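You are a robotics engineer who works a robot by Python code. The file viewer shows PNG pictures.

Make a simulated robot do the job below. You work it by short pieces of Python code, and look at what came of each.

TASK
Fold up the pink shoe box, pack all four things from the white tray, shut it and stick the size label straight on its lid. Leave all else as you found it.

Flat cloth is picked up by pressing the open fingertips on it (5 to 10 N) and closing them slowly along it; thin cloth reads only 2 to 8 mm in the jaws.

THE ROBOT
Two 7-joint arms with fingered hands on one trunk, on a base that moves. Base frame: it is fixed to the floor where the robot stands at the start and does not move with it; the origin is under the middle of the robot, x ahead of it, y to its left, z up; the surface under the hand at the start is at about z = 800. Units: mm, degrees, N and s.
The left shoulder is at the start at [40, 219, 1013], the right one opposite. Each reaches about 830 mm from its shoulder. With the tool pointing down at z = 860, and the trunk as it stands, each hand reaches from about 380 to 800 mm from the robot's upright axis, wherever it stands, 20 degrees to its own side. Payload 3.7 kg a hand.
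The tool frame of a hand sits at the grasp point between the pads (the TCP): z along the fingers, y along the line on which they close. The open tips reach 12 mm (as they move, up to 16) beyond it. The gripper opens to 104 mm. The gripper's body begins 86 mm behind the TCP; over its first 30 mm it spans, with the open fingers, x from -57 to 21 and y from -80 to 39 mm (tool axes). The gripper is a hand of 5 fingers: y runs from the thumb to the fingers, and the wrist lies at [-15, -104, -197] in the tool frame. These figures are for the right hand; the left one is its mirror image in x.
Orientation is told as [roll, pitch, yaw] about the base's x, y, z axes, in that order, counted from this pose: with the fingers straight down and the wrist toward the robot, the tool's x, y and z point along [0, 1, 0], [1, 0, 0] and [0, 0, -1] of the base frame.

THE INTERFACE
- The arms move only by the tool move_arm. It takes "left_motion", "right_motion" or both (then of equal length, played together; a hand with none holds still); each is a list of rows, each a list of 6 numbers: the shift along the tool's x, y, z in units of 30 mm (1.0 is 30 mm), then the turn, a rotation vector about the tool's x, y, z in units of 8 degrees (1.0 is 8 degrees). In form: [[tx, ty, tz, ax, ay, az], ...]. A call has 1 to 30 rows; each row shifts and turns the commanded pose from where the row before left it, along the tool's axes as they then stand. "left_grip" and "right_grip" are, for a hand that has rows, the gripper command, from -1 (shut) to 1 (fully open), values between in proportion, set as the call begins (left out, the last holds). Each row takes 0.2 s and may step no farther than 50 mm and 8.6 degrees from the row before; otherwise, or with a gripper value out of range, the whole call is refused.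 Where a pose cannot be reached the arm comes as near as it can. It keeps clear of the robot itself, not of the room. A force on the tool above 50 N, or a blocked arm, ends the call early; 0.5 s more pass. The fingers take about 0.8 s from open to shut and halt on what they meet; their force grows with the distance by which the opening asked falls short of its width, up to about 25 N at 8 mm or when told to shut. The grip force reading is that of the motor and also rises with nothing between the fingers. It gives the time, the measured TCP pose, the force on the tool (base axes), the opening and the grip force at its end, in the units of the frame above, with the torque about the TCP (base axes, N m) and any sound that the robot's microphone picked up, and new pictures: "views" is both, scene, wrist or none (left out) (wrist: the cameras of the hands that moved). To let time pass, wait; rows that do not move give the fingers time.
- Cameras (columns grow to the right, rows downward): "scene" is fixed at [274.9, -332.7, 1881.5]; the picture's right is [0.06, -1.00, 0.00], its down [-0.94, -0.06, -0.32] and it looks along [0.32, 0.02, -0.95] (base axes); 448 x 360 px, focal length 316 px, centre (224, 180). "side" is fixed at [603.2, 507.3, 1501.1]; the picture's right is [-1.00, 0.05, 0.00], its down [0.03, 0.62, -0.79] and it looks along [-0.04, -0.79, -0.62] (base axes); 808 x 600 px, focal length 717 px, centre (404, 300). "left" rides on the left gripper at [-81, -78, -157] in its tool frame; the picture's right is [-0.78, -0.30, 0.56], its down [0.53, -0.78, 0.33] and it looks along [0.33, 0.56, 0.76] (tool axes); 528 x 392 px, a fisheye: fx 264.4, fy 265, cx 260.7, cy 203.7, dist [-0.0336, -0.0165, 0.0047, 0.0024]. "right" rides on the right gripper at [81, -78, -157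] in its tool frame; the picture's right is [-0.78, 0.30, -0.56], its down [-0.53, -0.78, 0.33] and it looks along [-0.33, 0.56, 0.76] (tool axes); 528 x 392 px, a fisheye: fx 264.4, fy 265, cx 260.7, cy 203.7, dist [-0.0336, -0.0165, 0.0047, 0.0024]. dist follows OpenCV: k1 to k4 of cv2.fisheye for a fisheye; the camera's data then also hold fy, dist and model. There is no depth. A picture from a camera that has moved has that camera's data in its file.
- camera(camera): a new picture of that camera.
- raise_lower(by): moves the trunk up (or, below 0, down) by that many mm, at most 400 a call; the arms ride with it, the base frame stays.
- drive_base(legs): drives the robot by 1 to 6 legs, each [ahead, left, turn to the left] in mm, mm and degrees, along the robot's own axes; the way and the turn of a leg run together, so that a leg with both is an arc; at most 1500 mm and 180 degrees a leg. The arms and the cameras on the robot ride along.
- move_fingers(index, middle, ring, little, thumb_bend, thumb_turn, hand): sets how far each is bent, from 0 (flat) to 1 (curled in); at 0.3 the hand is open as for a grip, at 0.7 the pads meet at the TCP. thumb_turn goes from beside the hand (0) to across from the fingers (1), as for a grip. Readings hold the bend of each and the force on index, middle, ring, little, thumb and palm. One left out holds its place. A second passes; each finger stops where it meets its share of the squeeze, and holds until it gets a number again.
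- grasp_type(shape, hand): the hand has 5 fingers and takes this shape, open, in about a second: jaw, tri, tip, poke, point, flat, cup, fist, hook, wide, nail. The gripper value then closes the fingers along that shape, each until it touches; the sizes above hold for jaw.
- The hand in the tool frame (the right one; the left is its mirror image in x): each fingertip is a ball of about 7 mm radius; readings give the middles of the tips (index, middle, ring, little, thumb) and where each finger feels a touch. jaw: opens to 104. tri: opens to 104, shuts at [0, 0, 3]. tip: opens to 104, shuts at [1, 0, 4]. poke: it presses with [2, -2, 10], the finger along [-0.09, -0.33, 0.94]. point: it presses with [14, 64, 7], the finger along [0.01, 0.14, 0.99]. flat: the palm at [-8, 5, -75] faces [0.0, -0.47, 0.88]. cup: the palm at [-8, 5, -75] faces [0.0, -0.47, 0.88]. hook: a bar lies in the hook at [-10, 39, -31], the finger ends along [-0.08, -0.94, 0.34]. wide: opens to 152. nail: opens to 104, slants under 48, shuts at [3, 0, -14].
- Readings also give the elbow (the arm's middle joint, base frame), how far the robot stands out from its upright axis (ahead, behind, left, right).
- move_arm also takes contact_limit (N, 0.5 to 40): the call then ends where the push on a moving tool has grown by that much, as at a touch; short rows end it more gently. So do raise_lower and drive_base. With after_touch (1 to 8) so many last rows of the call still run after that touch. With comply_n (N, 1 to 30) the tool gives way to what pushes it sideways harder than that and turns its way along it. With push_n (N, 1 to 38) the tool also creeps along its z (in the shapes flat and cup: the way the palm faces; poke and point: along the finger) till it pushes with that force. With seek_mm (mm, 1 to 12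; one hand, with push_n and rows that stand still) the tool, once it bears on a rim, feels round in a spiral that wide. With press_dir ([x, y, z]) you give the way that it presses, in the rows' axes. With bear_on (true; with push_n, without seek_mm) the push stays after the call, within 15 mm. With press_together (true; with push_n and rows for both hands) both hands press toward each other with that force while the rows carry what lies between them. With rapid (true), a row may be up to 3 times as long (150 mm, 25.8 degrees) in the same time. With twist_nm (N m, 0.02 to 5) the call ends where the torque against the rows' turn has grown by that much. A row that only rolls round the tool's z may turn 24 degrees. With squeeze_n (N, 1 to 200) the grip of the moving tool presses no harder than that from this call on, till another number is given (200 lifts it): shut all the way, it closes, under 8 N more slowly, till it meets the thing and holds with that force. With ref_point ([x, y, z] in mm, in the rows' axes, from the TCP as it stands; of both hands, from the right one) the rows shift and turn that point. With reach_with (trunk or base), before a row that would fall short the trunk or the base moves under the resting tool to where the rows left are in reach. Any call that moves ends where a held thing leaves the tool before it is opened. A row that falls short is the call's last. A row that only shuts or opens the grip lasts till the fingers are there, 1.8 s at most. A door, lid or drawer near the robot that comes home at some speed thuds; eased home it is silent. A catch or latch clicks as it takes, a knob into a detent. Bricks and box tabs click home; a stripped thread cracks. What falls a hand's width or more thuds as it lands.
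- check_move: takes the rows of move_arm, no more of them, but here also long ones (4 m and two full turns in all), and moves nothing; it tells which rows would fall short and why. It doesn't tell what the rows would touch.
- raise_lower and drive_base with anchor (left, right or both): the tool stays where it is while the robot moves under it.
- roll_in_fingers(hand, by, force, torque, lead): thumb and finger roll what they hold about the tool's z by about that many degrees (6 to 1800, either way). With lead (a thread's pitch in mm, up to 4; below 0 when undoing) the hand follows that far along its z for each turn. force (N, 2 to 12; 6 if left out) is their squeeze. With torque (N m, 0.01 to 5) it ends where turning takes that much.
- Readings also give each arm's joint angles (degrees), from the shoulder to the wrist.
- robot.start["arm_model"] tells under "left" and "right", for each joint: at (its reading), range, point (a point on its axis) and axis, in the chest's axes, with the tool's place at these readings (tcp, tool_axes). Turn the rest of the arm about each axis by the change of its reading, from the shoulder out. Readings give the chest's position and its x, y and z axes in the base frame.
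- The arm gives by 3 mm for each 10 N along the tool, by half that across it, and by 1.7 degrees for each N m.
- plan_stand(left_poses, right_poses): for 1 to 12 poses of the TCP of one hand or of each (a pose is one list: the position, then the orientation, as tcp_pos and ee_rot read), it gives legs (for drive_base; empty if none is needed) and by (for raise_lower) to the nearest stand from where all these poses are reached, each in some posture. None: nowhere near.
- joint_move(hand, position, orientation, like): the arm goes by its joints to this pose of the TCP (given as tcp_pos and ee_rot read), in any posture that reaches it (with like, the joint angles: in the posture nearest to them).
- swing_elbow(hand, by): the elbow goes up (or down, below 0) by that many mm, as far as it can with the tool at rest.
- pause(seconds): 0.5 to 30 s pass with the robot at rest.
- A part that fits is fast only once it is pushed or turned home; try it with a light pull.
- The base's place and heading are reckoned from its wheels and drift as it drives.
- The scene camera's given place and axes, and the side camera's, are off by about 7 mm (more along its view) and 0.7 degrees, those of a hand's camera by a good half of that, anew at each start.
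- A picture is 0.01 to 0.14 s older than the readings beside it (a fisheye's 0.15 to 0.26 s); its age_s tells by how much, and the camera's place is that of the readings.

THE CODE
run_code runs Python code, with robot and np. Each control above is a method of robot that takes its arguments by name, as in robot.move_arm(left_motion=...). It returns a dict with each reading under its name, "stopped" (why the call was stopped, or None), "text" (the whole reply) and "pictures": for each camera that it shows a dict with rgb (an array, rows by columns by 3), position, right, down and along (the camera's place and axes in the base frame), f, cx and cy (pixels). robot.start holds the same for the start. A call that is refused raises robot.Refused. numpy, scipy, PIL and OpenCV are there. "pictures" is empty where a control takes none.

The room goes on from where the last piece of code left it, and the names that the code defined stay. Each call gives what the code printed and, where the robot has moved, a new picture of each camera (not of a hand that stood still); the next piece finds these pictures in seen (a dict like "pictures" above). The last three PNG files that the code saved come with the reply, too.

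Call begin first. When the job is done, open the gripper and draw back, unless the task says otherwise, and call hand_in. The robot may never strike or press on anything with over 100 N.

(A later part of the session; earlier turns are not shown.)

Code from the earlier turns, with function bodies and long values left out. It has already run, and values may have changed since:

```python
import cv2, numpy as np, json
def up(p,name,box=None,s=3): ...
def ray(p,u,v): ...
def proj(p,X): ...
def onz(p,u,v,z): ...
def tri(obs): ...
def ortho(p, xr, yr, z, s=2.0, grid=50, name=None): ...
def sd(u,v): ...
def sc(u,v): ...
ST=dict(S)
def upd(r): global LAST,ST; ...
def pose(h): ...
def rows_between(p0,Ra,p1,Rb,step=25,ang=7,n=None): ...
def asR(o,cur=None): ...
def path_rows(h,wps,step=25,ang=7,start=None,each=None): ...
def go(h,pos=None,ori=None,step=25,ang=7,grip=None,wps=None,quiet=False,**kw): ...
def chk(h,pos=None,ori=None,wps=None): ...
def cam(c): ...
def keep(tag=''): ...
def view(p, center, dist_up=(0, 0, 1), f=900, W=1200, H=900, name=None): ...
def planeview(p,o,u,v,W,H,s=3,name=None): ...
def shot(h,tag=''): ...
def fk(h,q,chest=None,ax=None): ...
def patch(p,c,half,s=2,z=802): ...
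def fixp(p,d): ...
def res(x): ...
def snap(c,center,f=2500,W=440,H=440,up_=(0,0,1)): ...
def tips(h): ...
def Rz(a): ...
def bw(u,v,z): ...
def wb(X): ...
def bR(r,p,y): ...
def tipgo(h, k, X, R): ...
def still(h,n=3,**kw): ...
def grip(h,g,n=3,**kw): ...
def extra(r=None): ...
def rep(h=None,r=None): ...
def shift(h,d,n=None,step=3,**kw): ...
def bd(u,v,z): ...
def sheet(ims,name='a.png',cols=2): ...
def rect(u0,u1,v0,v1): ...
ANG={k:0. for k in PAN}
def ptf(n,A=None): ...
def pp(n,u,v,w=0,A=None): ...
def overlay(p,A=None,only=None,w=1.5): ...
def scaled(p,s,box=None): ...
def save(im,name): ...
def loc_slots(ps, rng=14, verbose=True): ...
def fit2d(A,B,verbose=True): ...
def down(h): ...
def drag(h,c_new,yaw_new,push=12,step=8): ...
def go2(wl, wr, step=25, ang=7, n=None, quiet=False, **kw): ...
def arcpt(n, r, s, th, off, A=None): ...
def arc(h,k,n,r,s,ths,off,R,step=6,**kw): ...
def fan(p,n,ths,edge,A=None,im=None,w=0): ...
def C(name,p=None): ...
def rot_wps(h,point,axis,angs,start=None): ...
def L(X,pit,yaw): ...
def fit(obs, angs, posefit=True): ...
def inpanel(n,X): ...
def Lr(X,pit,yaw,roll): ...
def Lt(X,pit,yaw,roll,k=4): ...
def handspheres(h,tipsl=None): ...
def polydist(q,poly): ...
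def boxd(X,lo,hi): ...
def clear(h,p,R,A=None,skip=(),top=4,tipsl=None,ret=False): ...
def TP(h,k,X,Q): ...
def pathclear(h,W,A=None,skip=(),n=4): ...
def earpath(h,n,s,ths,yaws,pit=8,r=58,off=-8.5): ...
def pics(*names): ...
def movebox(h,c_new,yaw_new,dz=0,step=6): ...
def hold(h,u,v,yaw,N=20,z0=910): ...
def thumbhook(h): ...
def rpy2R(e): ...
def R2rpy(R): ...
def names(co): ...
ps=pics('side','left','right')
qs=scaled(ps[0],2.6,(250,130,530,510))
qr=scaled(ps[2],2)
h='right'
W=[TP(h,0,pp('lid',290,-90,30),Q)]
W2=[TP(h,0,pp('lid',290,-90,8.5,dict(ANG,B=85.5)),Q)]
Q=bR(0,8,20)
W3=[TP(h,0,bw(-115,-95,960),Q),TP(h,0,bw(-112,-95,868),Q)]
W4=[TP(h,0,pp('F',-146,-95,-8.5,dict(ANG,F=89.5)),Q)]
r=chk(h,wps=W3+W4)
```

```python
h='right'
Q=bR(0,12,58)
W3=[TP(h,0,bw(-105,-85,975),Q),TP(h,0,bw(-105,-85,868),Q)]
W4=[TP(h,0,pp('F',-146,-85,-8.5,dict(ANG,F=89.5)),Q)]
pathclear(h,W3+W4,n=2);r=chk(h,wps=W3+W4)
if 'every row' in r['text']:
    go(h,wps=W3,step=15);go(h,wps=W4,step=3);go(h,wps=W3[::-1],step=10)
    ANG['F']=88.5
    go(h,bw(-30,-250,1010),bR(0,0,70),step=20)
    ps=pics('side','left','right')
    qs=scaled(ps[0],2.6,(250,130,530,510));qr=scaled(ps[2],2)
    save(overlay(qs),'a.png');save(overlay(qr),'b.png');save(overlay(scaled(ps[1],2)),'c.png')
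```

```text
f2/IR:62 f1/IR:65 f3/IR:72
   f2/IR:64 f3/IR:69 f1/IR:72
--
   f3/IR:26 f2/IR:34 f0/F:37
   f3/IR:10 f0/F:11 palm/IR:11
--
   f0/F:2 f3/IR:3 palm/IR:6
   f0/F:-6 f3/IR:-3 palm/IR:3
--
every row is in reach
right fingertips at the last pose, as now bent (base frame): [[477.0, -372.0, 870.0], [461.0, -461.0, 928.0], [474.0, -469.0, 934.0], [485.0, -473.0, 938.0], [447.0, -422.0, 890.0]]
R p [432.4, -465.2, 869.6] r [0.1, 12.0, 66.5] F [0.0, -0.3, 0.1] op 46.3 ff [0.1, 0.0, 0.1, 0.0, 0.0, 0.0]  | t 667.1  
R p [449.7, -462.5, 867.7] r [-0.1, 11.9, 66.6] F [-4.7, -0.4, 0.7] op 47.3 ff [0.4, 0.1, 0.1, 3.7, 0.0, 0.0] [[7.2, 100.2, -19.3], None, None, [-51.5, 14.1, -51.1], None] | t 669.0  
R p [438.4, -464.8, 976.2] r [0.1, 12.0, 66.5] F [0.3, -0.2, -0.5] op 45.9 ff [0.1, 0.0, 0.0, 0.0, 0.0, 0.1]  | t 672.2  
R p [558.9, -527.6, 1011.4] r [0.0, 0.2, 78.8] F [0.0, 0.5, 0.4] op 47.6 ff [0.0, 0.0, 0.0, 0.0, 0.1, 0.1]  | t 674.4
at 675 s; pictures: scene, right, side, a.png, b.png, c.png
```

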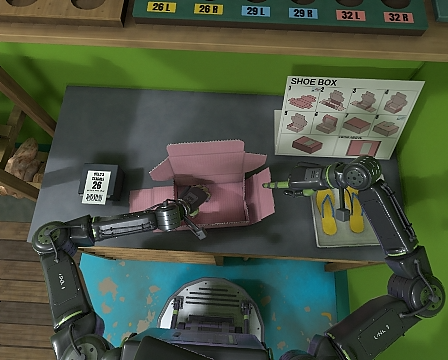

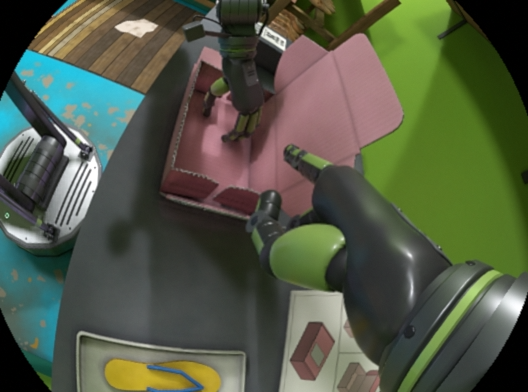

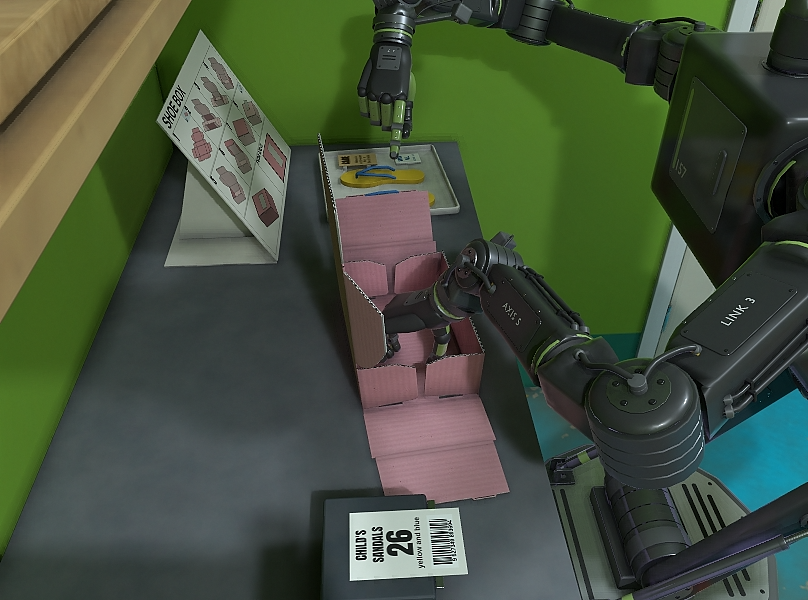

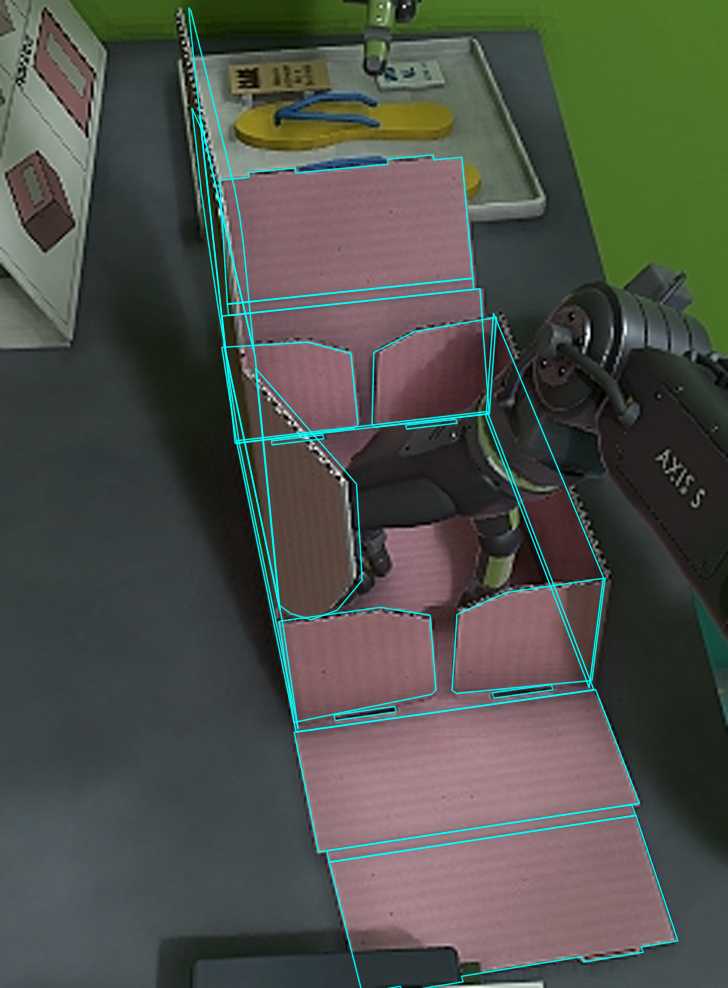

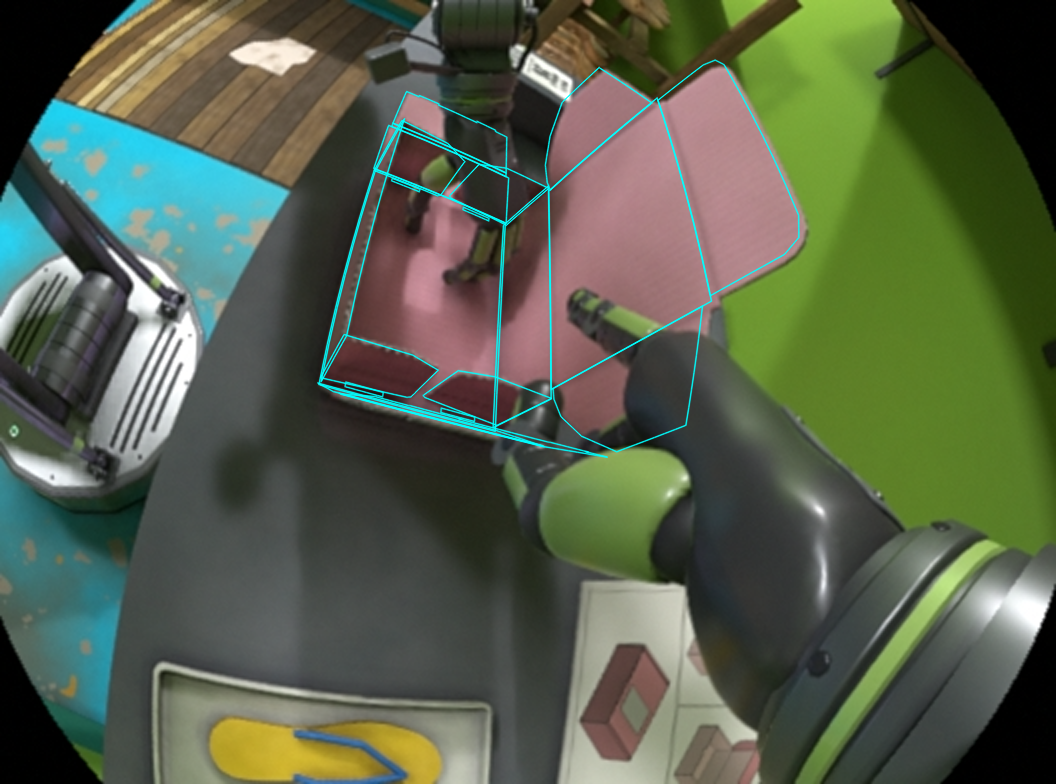

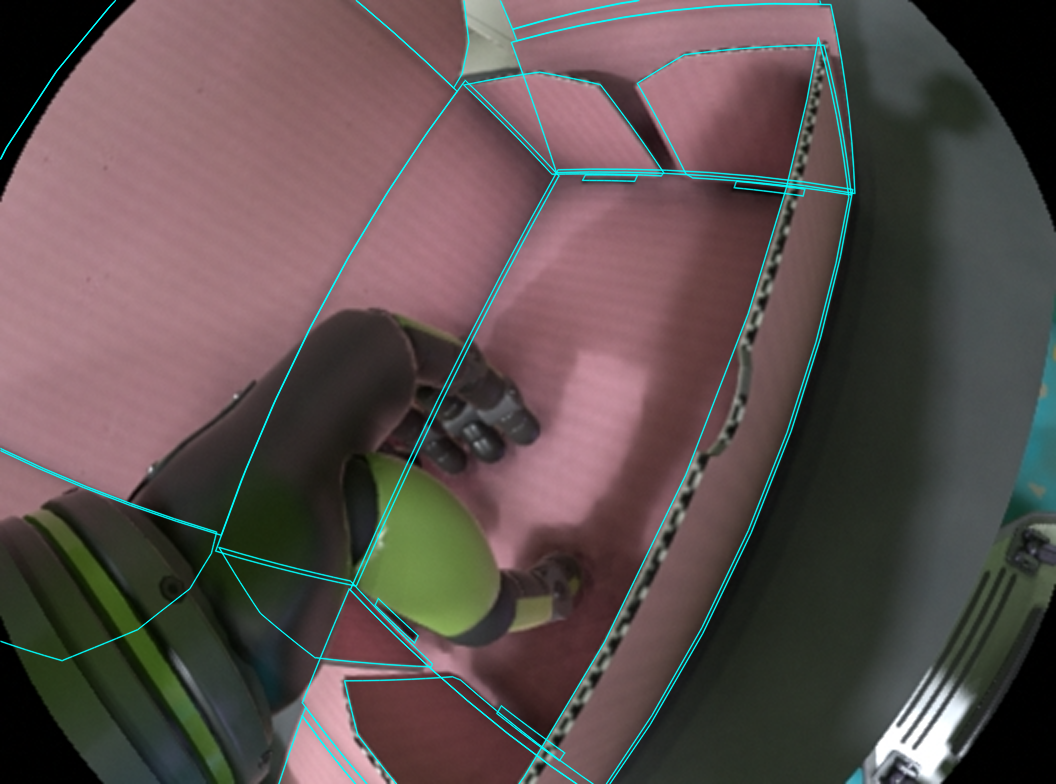

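```python
h='right'
ANG.update(F=87.7,B=85.5,lid=1,OR=64,SR=2,IR=2)
upd(robot.grasp_type(shape='jaw',hand=h));grip(h,-1,n=8);print(ST['right_fingertips'],ST['right_bend'])
upd(robot.move_fingers(index=0.25,middle=0.25,ring=0.25,little=0.25,hand=h));upd(robot.pause(seconds=5))
print(ST['right_fingertips'],ST['right_bend'])
def rollpath(h,side,uc=-15,yaw=90):
    # side 'R' or 'L'; returns list of (pose,angles)
    sg=-1 if side=='R' else 1
    Q=bR(0,0,-sg*yaw);out=[]
    ft=np.array(ST[h+'_fingertips']);k=(ft[0]+ft[1])/2;k[0]=0
    for O_,ph,off in [(64,4,28),(64,4,11),(72,14,10),(82,24,9),(90,32,8.5),(90,45,8.5),(90,58,8.5),(90,70,8.5),(90,82,8.5),(90,94,8.5)]:
        A=dict(ANG);A['O'+side]=O_;A['S'+side]=ph/2;A['I'+side]=ph/2
        X=arcpt('I'+side,58,uc,ph/2,-off,A)
        out.append((TP(h,k,X,Q),A))
    return out
RP=rollpath(h,'R')
for w,A in RP:
    print(wb(w[0]).round(1),'thumb',wb(w[0]+w[1]@np.array(ST['right_fingertips'][4])).round(1),clear(h,*w,A=A,top=6))
r=chk(h,wps=[w for w,A in RP]+[(RP[-1][0][0]+[0,0,-45],RP[-1][0][1])])
```

```text
[[6.6, 3.0, 3.7], [-11.8, 4.6, 2.7], [-26.7, 3.3, 0.7], [-42.6, 5.8, -12.1], [-0.1, -3.2, 1.9]] [0.7, 0.71, 0.71, 0.71, 0.71, 1.0]
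[[5.8, 62.1, 2.0], [-11.0, 66.7, 2.8], [-29.2, 66.8, -1.8], [-45.3, 60.2, -20.7], [2.1, 11.0, -4.5]] [0.27, 0.25, 0.25, 0.26, 0.86, 1.0]
[ -15.  -272.6  924.6] thumb [ -17.1 -261.6  929.1] f1/IR:6 f2/IR:10 f0/IR:12 f3/IR:14 f1/SR:53 f2/SR:57
[ -15.  -256.8  931. ] thumb [ -17.1 -245.8  935.5] f1/IR:-7 f2/IR:-6 f0/IR:-3 f3/IR:-2 f1/SR:48 th/IR:49
[ -15.  -227.2  943.1] thumb [ -17.1 -216.2  947.6] f1/IR:-5 f2/IR:-3 f0/IR:1 f3/IR:4 f1/SR:49 f0/SR:51
[ -15.  -190.6  947.3] thumb [ -17.1 -179.6  951.8] f1/IR:-2 f2/IR:-1 f0/IR:2 f3/IR:10 f1/SR:50 f0/SR:50
[ -15.  -161.9  943.3] thumb [ -17.1 -150.9  947.8] f1/IR:-3 f2/IR:-0 f0/IR:2 f3/IR:15 th/IR:48 f0/SR:49
[ -15.  -149.7  936.4] thumb [ -17.1 -138.7  940.9] f1/IR:-2 f2/IR:1 f0/IR:1 f3/IR:19 th/IR:42 th/SR:47
[ -15.  -139.3  927. ] thumb [ -17.1 -128.3  931.5] f1/IR:-2 f0/IR:1 f2/IR:2 f3/IR:21 th/IR:33 th/SR:36
[ -15.  -131.8  916.5] thumb [ -17.1 -120.8  921. ] f1/IR:-2 f0/IR:1 f2/IR:3 f3/IR:23 th/IR:24 th/SR:25
[ -15.  -126.6  904.7] thumb [ -17.1 -115.6  909.2] f1/IR:-1 f0/IR:0 f2/IR:3 th/IR:13 th/SR:14 th/OR:20
[ -15.  -123.8  892.1] thumb [ -17.1 -112.8  896.6] f1/IR:-1 f0/IR:-0 th/IR:2 th/SR:3 f2/IR:4 th/OR:10
every row is in reach
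right fingertips at the last pose, as now bent (base frame): [[541.0, -337.0, 846.0], [557.0, -330.0, 844.0], [575.0, -328.0, 849.0], [591.0, -332.0, 868.0], [552.0, -387.0, 851.0]]
at 688 s; pictures: scene, right, side
```

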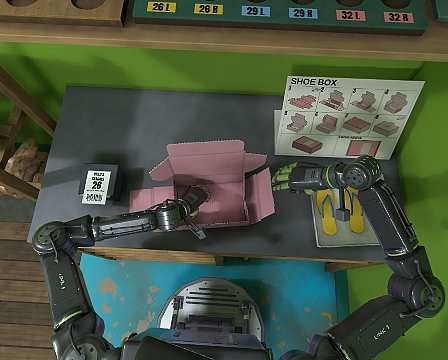

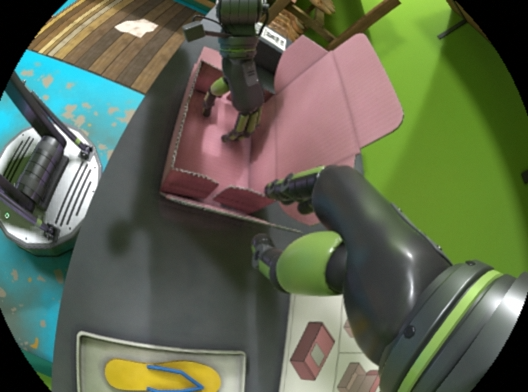

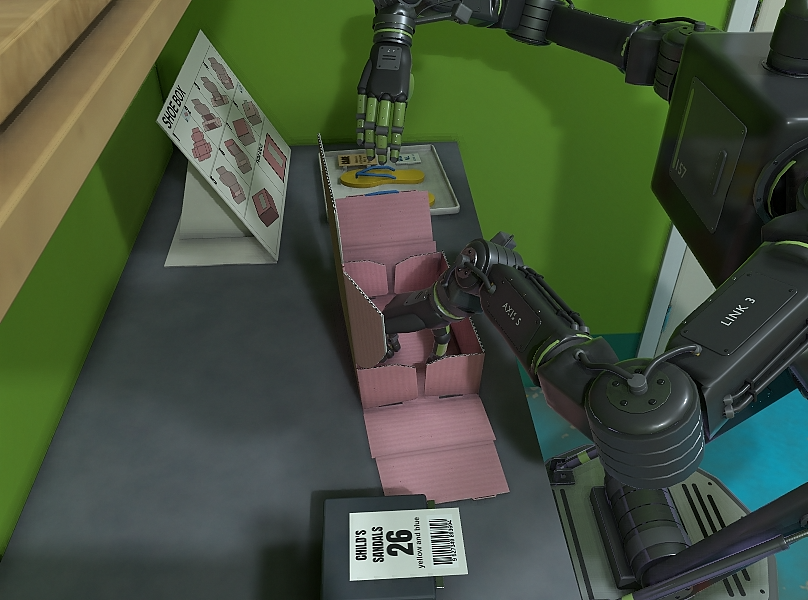

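```python
upd(robot.move_fingers(thumb_bend=0.66,index=0.24,hand=h));upd(robot.pause(seconds=4))
print(ST['right_fingertips'],ST['right_bend'])
RP=rollpath(h,'R')
for w,A in RP:
    print(wb(w[0]).round(1),'thumb',wb(w[0]+w[1]@np.array(ST['right_fingertips'][4])).round(1),clear(h,*w,A=A,top=6))
```

```text
[[7.2, 67.1, -1.1], [-11.0, 66.7, 2.8], [-29.2, 66.8, -1.8], [-45.3, 60.2, -20.7], [-1.3, -12.9, 3.3]] [0.24, 0.25, 0.25, 0.26, 0.66, 1.0]
[ -15.  -275.1  923. ] thumb [ -13.7 -288.   919.7] f1/IR:8 f0/IR:11 f2/IR:12 f3/IR:17 f1/SR:54 f0/SR:57
[ -15.  -259.3  929.4] thumb [ -13.7 -272.2  926.1] f1/IR:-6 f0/IR:-4 f2/IR:-3 f3/IR:0 f1/SR:49 f0/SR:52
[ -15.  -229.7  941.5] thumb [ -13.7 -242.6  938.2] f1/IR:-2 f0/IR:-1 f2/IR:-0 f3/IR:6 f1/SR:48 f3/WR:51
[ -15.  -193.1  945.8] thumb [ -13.7 -206.   942.5] f1/IR:-0 f0/IR:0 f2/IR:1 f3/IR:12 f1/SR:48 f3/WR:51
[ -15.  -164.4  941.8] thumb [ -13.7 -177.3  938.5] f1/IR:-1 f0/IR:0 f2/IR:1 f3/IR:17 f1/SR:48 palm/WR:51
[ -15.  -152.2  934.8] thumb [ -13.7 -165.1  931.5] f1/IR:-2 f0/IR:1 f2/IR:1 f3/IR:19 f1/SR:48 palm/WR:50
[ -15.  -141.8  925.4] thumb [ -13.7 -154.7  922.1] f1/IR:-2 f0/IR:1 f2/IR:2 f3/IR:21 th/IR:40 th/SR:40
[ -15.  -134.3  914.9] thumb [ -13.7 -147.2  911.6] f1/IR:-2 f0/IR:1 f2/IR:2 f3/IR:22 th/SR:28 th/IR:28
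[ -15.  -129.1  903.1] thumb [ -13.7 -142.   899.8] f1/IR:-2 f0/IR:1 f2/IR:2 th/SR:17 th/OR:18 th/IR:18
[ -15.  -126.3  890.6] thumb [ -13.7 -139.2  887.3] f1/IR:-2 f0/IR:1 f2/IR:2 th/OR:8 th/SR:8 th/IR:12
at 693 s; pictures: scene, right, side
```

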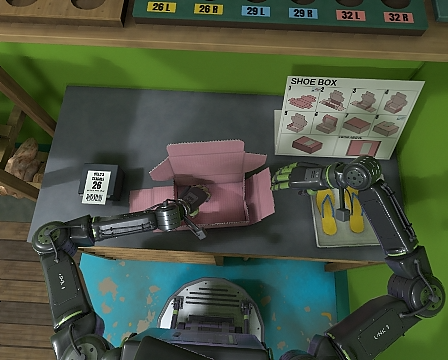

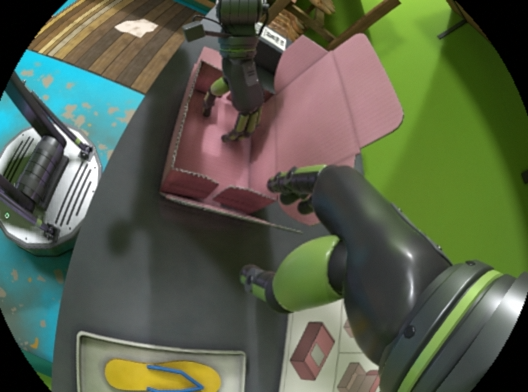

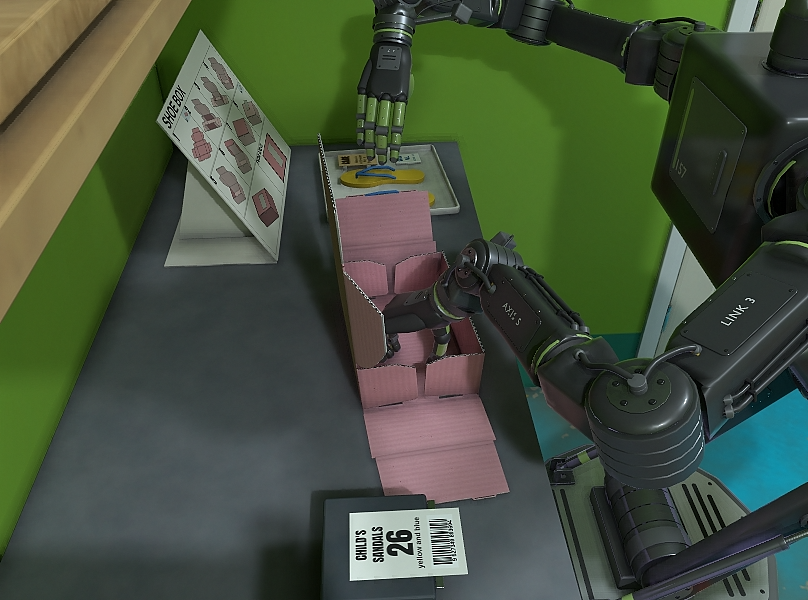

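```python
h='right'
w0=RP[0][0]
W=[(w0[0]+bd(0,-10,75),w0[1]),(w0[0]+bd(0,-5,0),w0[1])]
pathclear(h,W,n=2)
r=go(h,wps=W,step=12);print(ST['right_elbow'])
for w,A in RP[1:7]:
    r=go(h,wps=[w],step=5,quiet=True);print(wb(pose(h)[0]).round(1),ST['right_force'],ST['right_finger forces'],ST['left_tcp_pos'])
    if r['stopped'] or np.linalg.norm(ST['right_force'])>8: break
ANG.update(A)
ps=pics('side','left','right')
qs=scaled(ps[0],2.6,(250,130,530,510));qr=scaled(ps[2],2)
save(overlay(qs),'a.png');save(overlay(qr),'b.png');save(overlay(scaled(ps[1],2)),'c.png')
```

```text
f1/IR:47 f0/IR:47 f2/IR:50
   f1/IR:46 f0/IR:47 f2/IR:49
--
   f0/IR:19 f1/IR:20 f2/IR:22
   f1/IR:13 f0/IR:15 f2/IR:17
--
R p [579.4, -553.1, 922.2] r [0.2, -0.2, 98.6] F [0.5, -0.1, -0.2] op 65.4 ff [0.1, 0.0, 0.0, 0.1, 0.0, 0.0]  | t 695.4  
[329.5, -744.0, 1095.7]
[ -15.3 -259.   930.2] [-0.6, 0.3, -0.2] [0.0, 0.2, 0.0, 0.0, 0.1, 0.1] [544.1, -236.7, 814.5]
[ -16.9 -229.8  939.8] [0.2, 0.5, 0.8] [0.0, 0.3, 0.0, 0.0, 0.0, 0.1] [544.2, -236.7, 814.5]
[ -14.6 -193.2  947. ] [0.2, -0.3, -0.3] [0.0, 0.6, 0.0, 0.0, 0.1, 0.1] [544.2, -236.7, 814.5]
[ -14.5 -164.5  941.2] [0.0, -1.8, 1.2] [0.1, 1.6, 0.0, 0.0, 0.0, 0.0] [544.1, -236.7, 814.5]
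[ -13.9 -150.8  933.7] [-0.3, -1.2, 0.6] [0.0, 2.1, 0.0, 0.0, 0.1, 0.0] [544.1, -236.7, 814.5]
[ -15.9 -142.2  926.6] [0.1, -1.8, 1.8] [0.0, 2.0, 0.1, 0.1, 0.0, 0.0] [544.2, -236.7, 814.5]
at 705 s; pictures: scene, right, side, a.png, b.png, c.png
```

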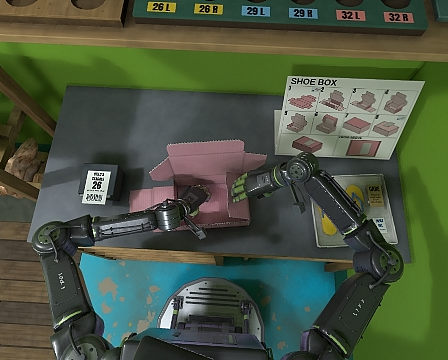

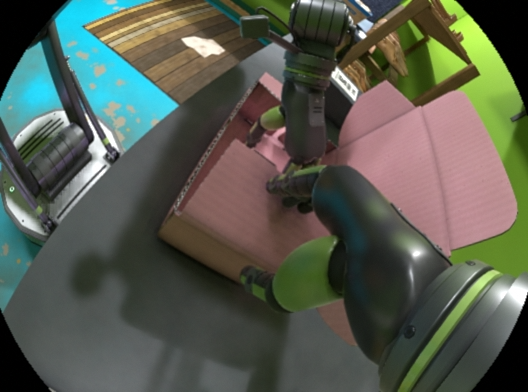

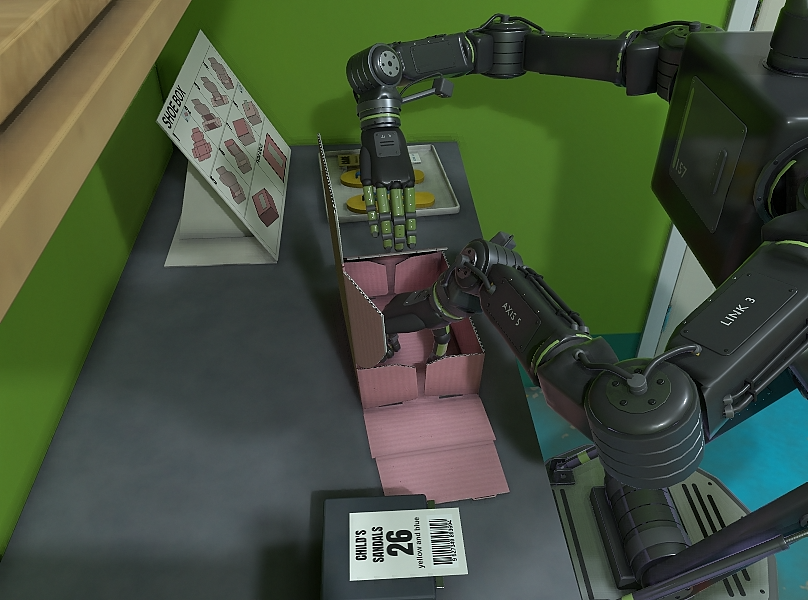

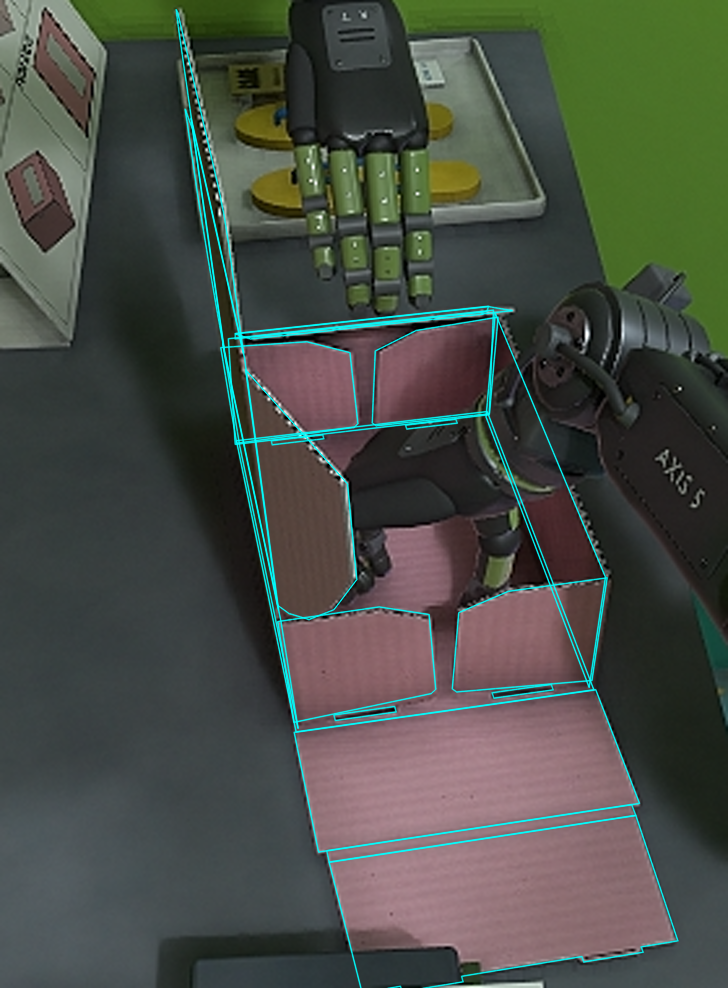

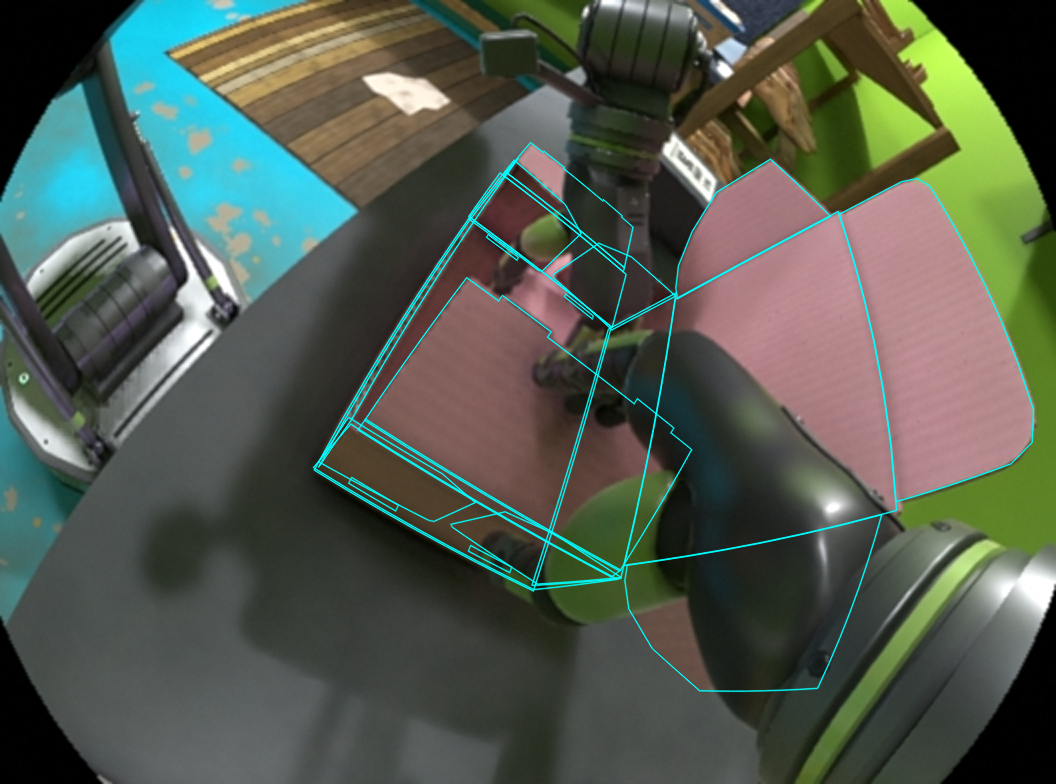

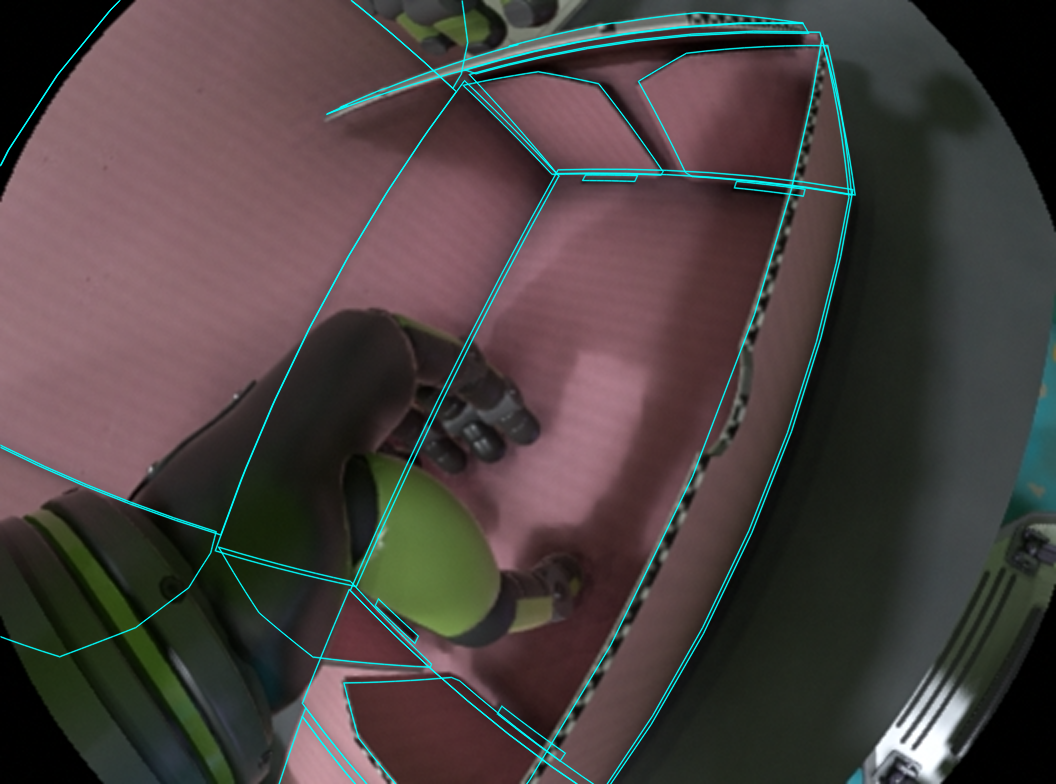

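```python
h='right';Q=RP[0][0][1]
W=[w for w,A in RP[7:]]+[(bw(-15,-125,879),Q),(bw(-15,-121.5,872),Q),(bw(-15,-121,860),Q)]
for w in W:
    r=go(h,wps=[w],step=4,quiet=True);print(wb(pose(h)[0]).round(1),ST['right_force'],ST['right_finger forces'],r.get('right_touch'),ST['left_tcp_pos'])
    if r['stopped'] or np.linalg.norm(ST['right_force'])>9: break
ANG.update(OR=90,SR=60,IR=64)
ps=pics('side','left','right')
qs=scaled(ps[0],2.6,(250,130,530,510));qr=scaled(ps[2],2)
save(overlay(qs),'a.png');save(overlay(qr),'b.png');save(overlay(scaled(ps[1],2)),'c.png')
```

```text
[ -13.5 -135.8  914.8] [1.4, -0.4, 1.2] [0.0, 1.6, 0.0, 0.1, 0.0, 0.1] [None, [-4.5, 70.4, 10.6], None, None, None] [544.1, -236.7, 814.5]
[ -16.9 -128.9  903. ] [0.0, 0.6, 1.2] [0.1, 1.9, 0.0, 0.0, 0.1, 0.0] [None, [-3.7, 70.5, 9.7], None, None, None] [544.1, -236.7, 814.5]
[ -13.9 -125.8  890.1] [0.1, 1.1, 1.2] [0.0, 1.8, 0.0, 0.1, 0.0, 0.0] [None, [-3.3, 71.4, 8.7], None, None, None] [544.1, -236.6, 814.5]
[ -15.6 -125.4  881.1] [1.3, 0.4, 1.1] [0.5, 1.1, 0.0, 0.0, 0.1, 0.1] [[6.8, 64.8, 6.1], [-11.4, 70.3, 7.0], None, None, None] [544.1, -236.7, 814.5]
[ -16.2 -122.7  869.6] [-0.7, -0.1, 2.0] [0.0, 1.4, 0.1, 0.0, 0.0, 0.1] [None, [-11.1, 66.5, 7.9], None, None, None] [544.1, -236.7, 814.5]
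[ -15.2 -120.   859.7] [-0.9, -0.5, 0.8] [1.2, 0.1, 0.0, 0.0, 0.1, 0.1] [[7.6, 61.5, 5.5], None, None, None, None] [544.1, -236.7, 814.5]
at 714 s; pictures: scene, right, side, a.png, b.png, c.png
```

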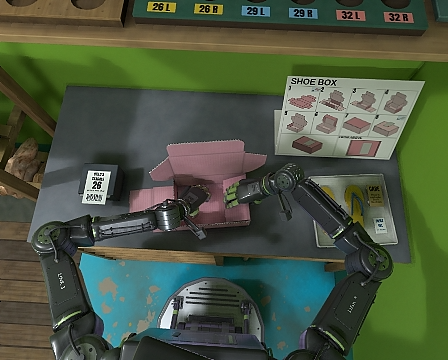

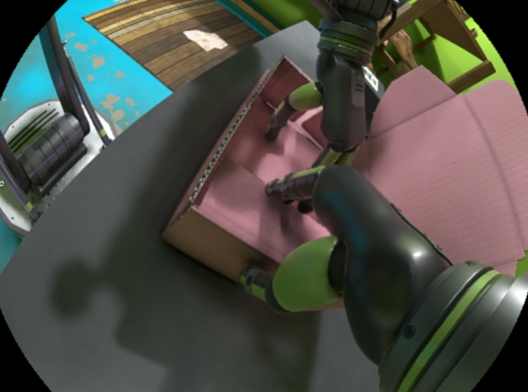

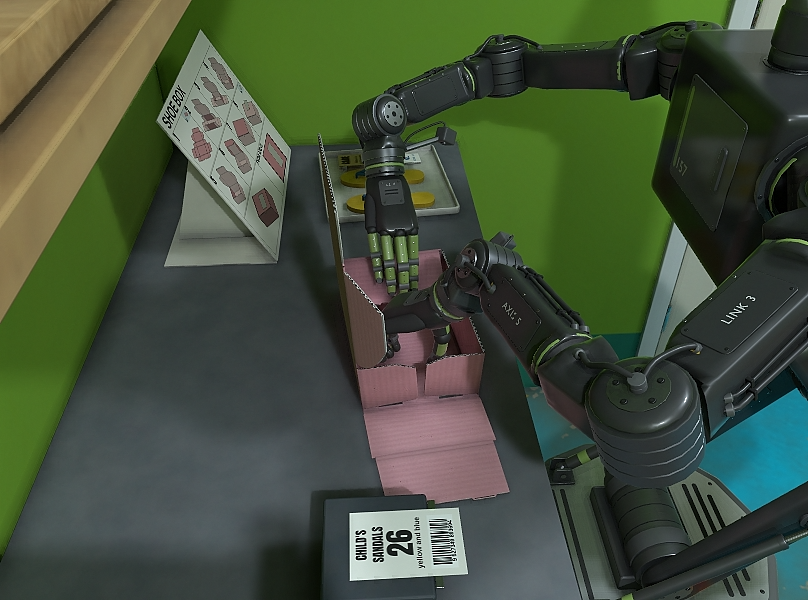

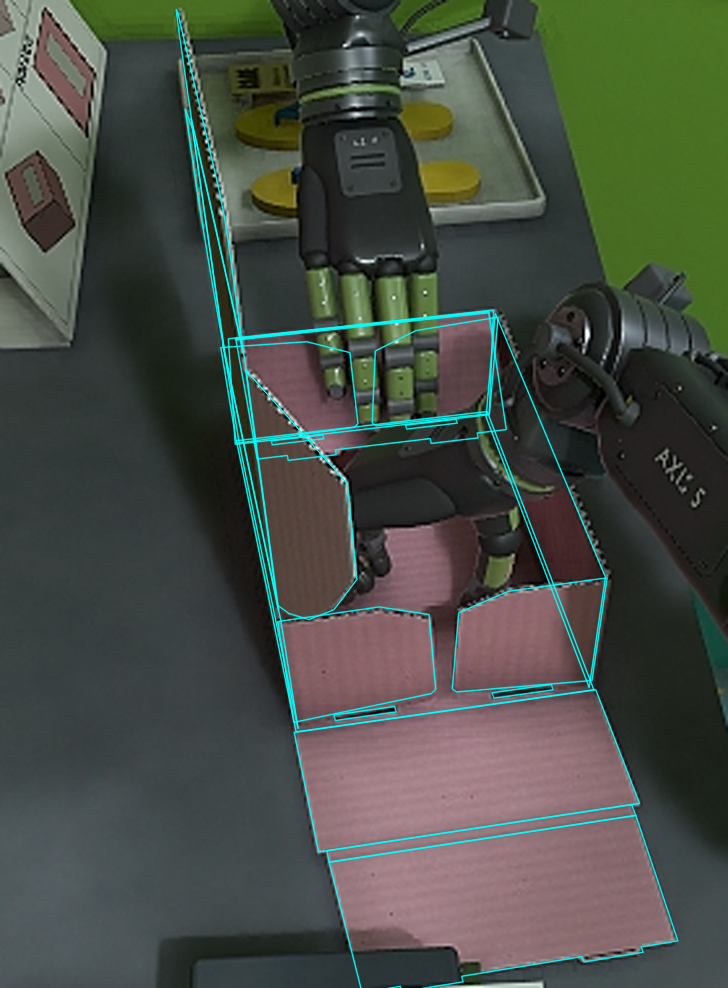

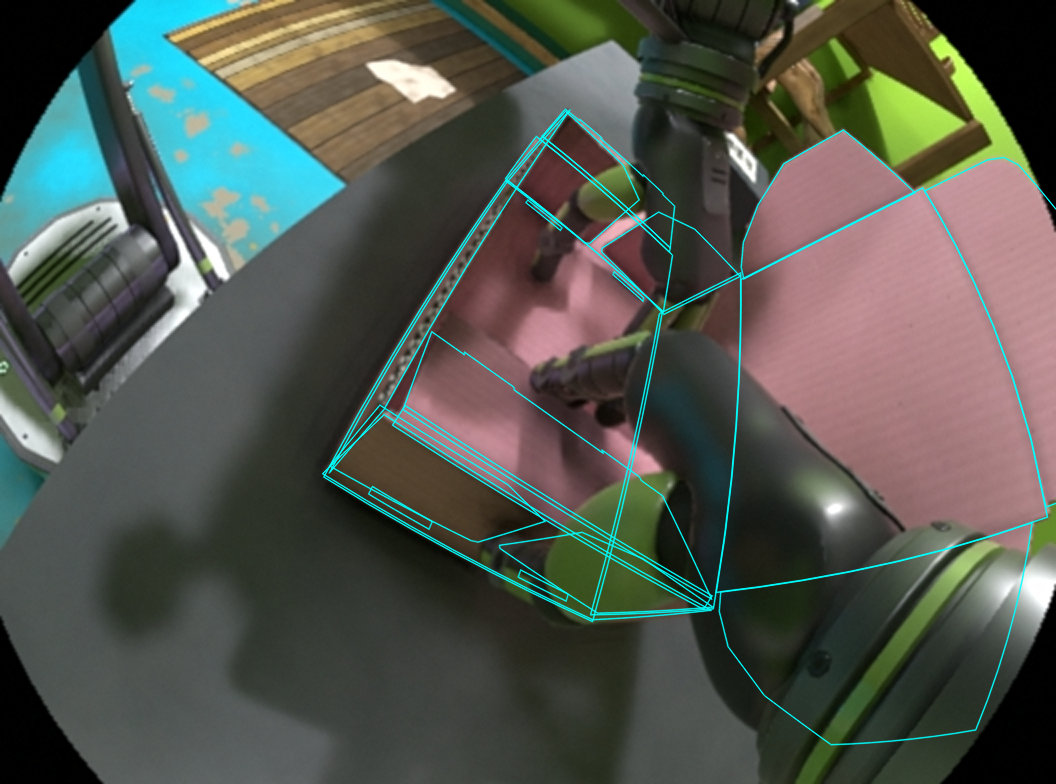

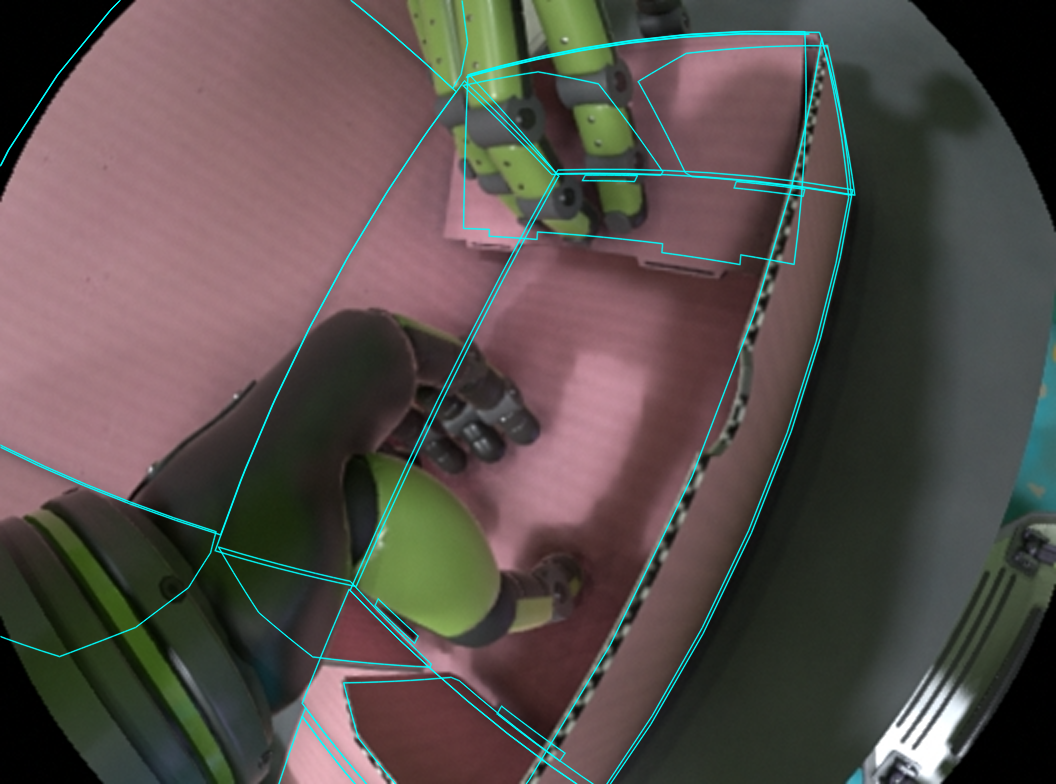

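```python
h='right'
def fingers(h,b,wait=2.0,**kw):
    r=upd(robot.move_fingers(index=b,middle=b,ring=b,little=b,hand=h,**kw));snd=[(k,v) for k,v in r.items() if 'sound' in k or 'heard' in k]
    r=upd(robot.pause(seconds=wait));snd+=[(k,v) for k,v in r.items() if 'sound' in k or 'heard' in k]
    print('bend',ST[h+'_bend'],'ff',ST[h+'_finger forces'],'F',ST[h+'_mean force'],'tips',wb(tips(h))[[1,4]].round(0).tolist(),snd)
    return r
fingers(h,0.38)
go(h,bw(-15,-121,845),Q,step=4)
fingers(h,0.5)
go(h,bw(-15,-121,834),Q,step=4)
ANG.update(OR=90,SR=75,IR=82)
ps=pics('left','right')
save(overlay(scaled(ps[1],2)),'b.png');save(overlay(scaled(ps[0],3,(150,0,450,200))),'c.png')
```

```text
bend [0.25, 0.34, 0.35, 0.37, 0.66, 1.0] ff [0.0, 1.3, 0.0, 0.0, 1.3, 0.0] F [0.6, 0.58, 0.44] tips [[-5.0, -66.0, 855.0], [-18.0, -133.0, 857.0]] []
R p [556.8, -397.6, 846.9] r [0.0, 0.1, 98.7] F [-0.6, -2.2, 4.7] op 61.4 ff [0.0, 2.0, 0.0, 0.0, 2.8, 0.1] [None, [-12.1, 47.9, 9.6], None, None, [3.8, -4.1, 2.4]] | t 718.5  
bend [0.33, 0.47, 0.49, 0.39, 0.65, 1.0] ff [0.1, 0.7, 1.5, 0.0, 1.0, 0.1] F [-0.56, 1.75, 0.21] tips [[-3.0, -83.0, 841.0], [-15.0, -132.0, 844.0]] []
R p [557.2, -397.7, 838.3] r [-0.3, -0.5, 98.6] F [-0.8, -1.1, 3.9] op 49.4 ff [0.0, 1.7, 0.7, 0.0, 2.4, 0.1] [None, [-11.8, 26.9, 6.3], [-28.7, 25.4, 2.6], None, [1.2, -2.9, 1.4]] | t 722.7
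at 723 s; pictures: scene, right, side, b.png, c.png
```

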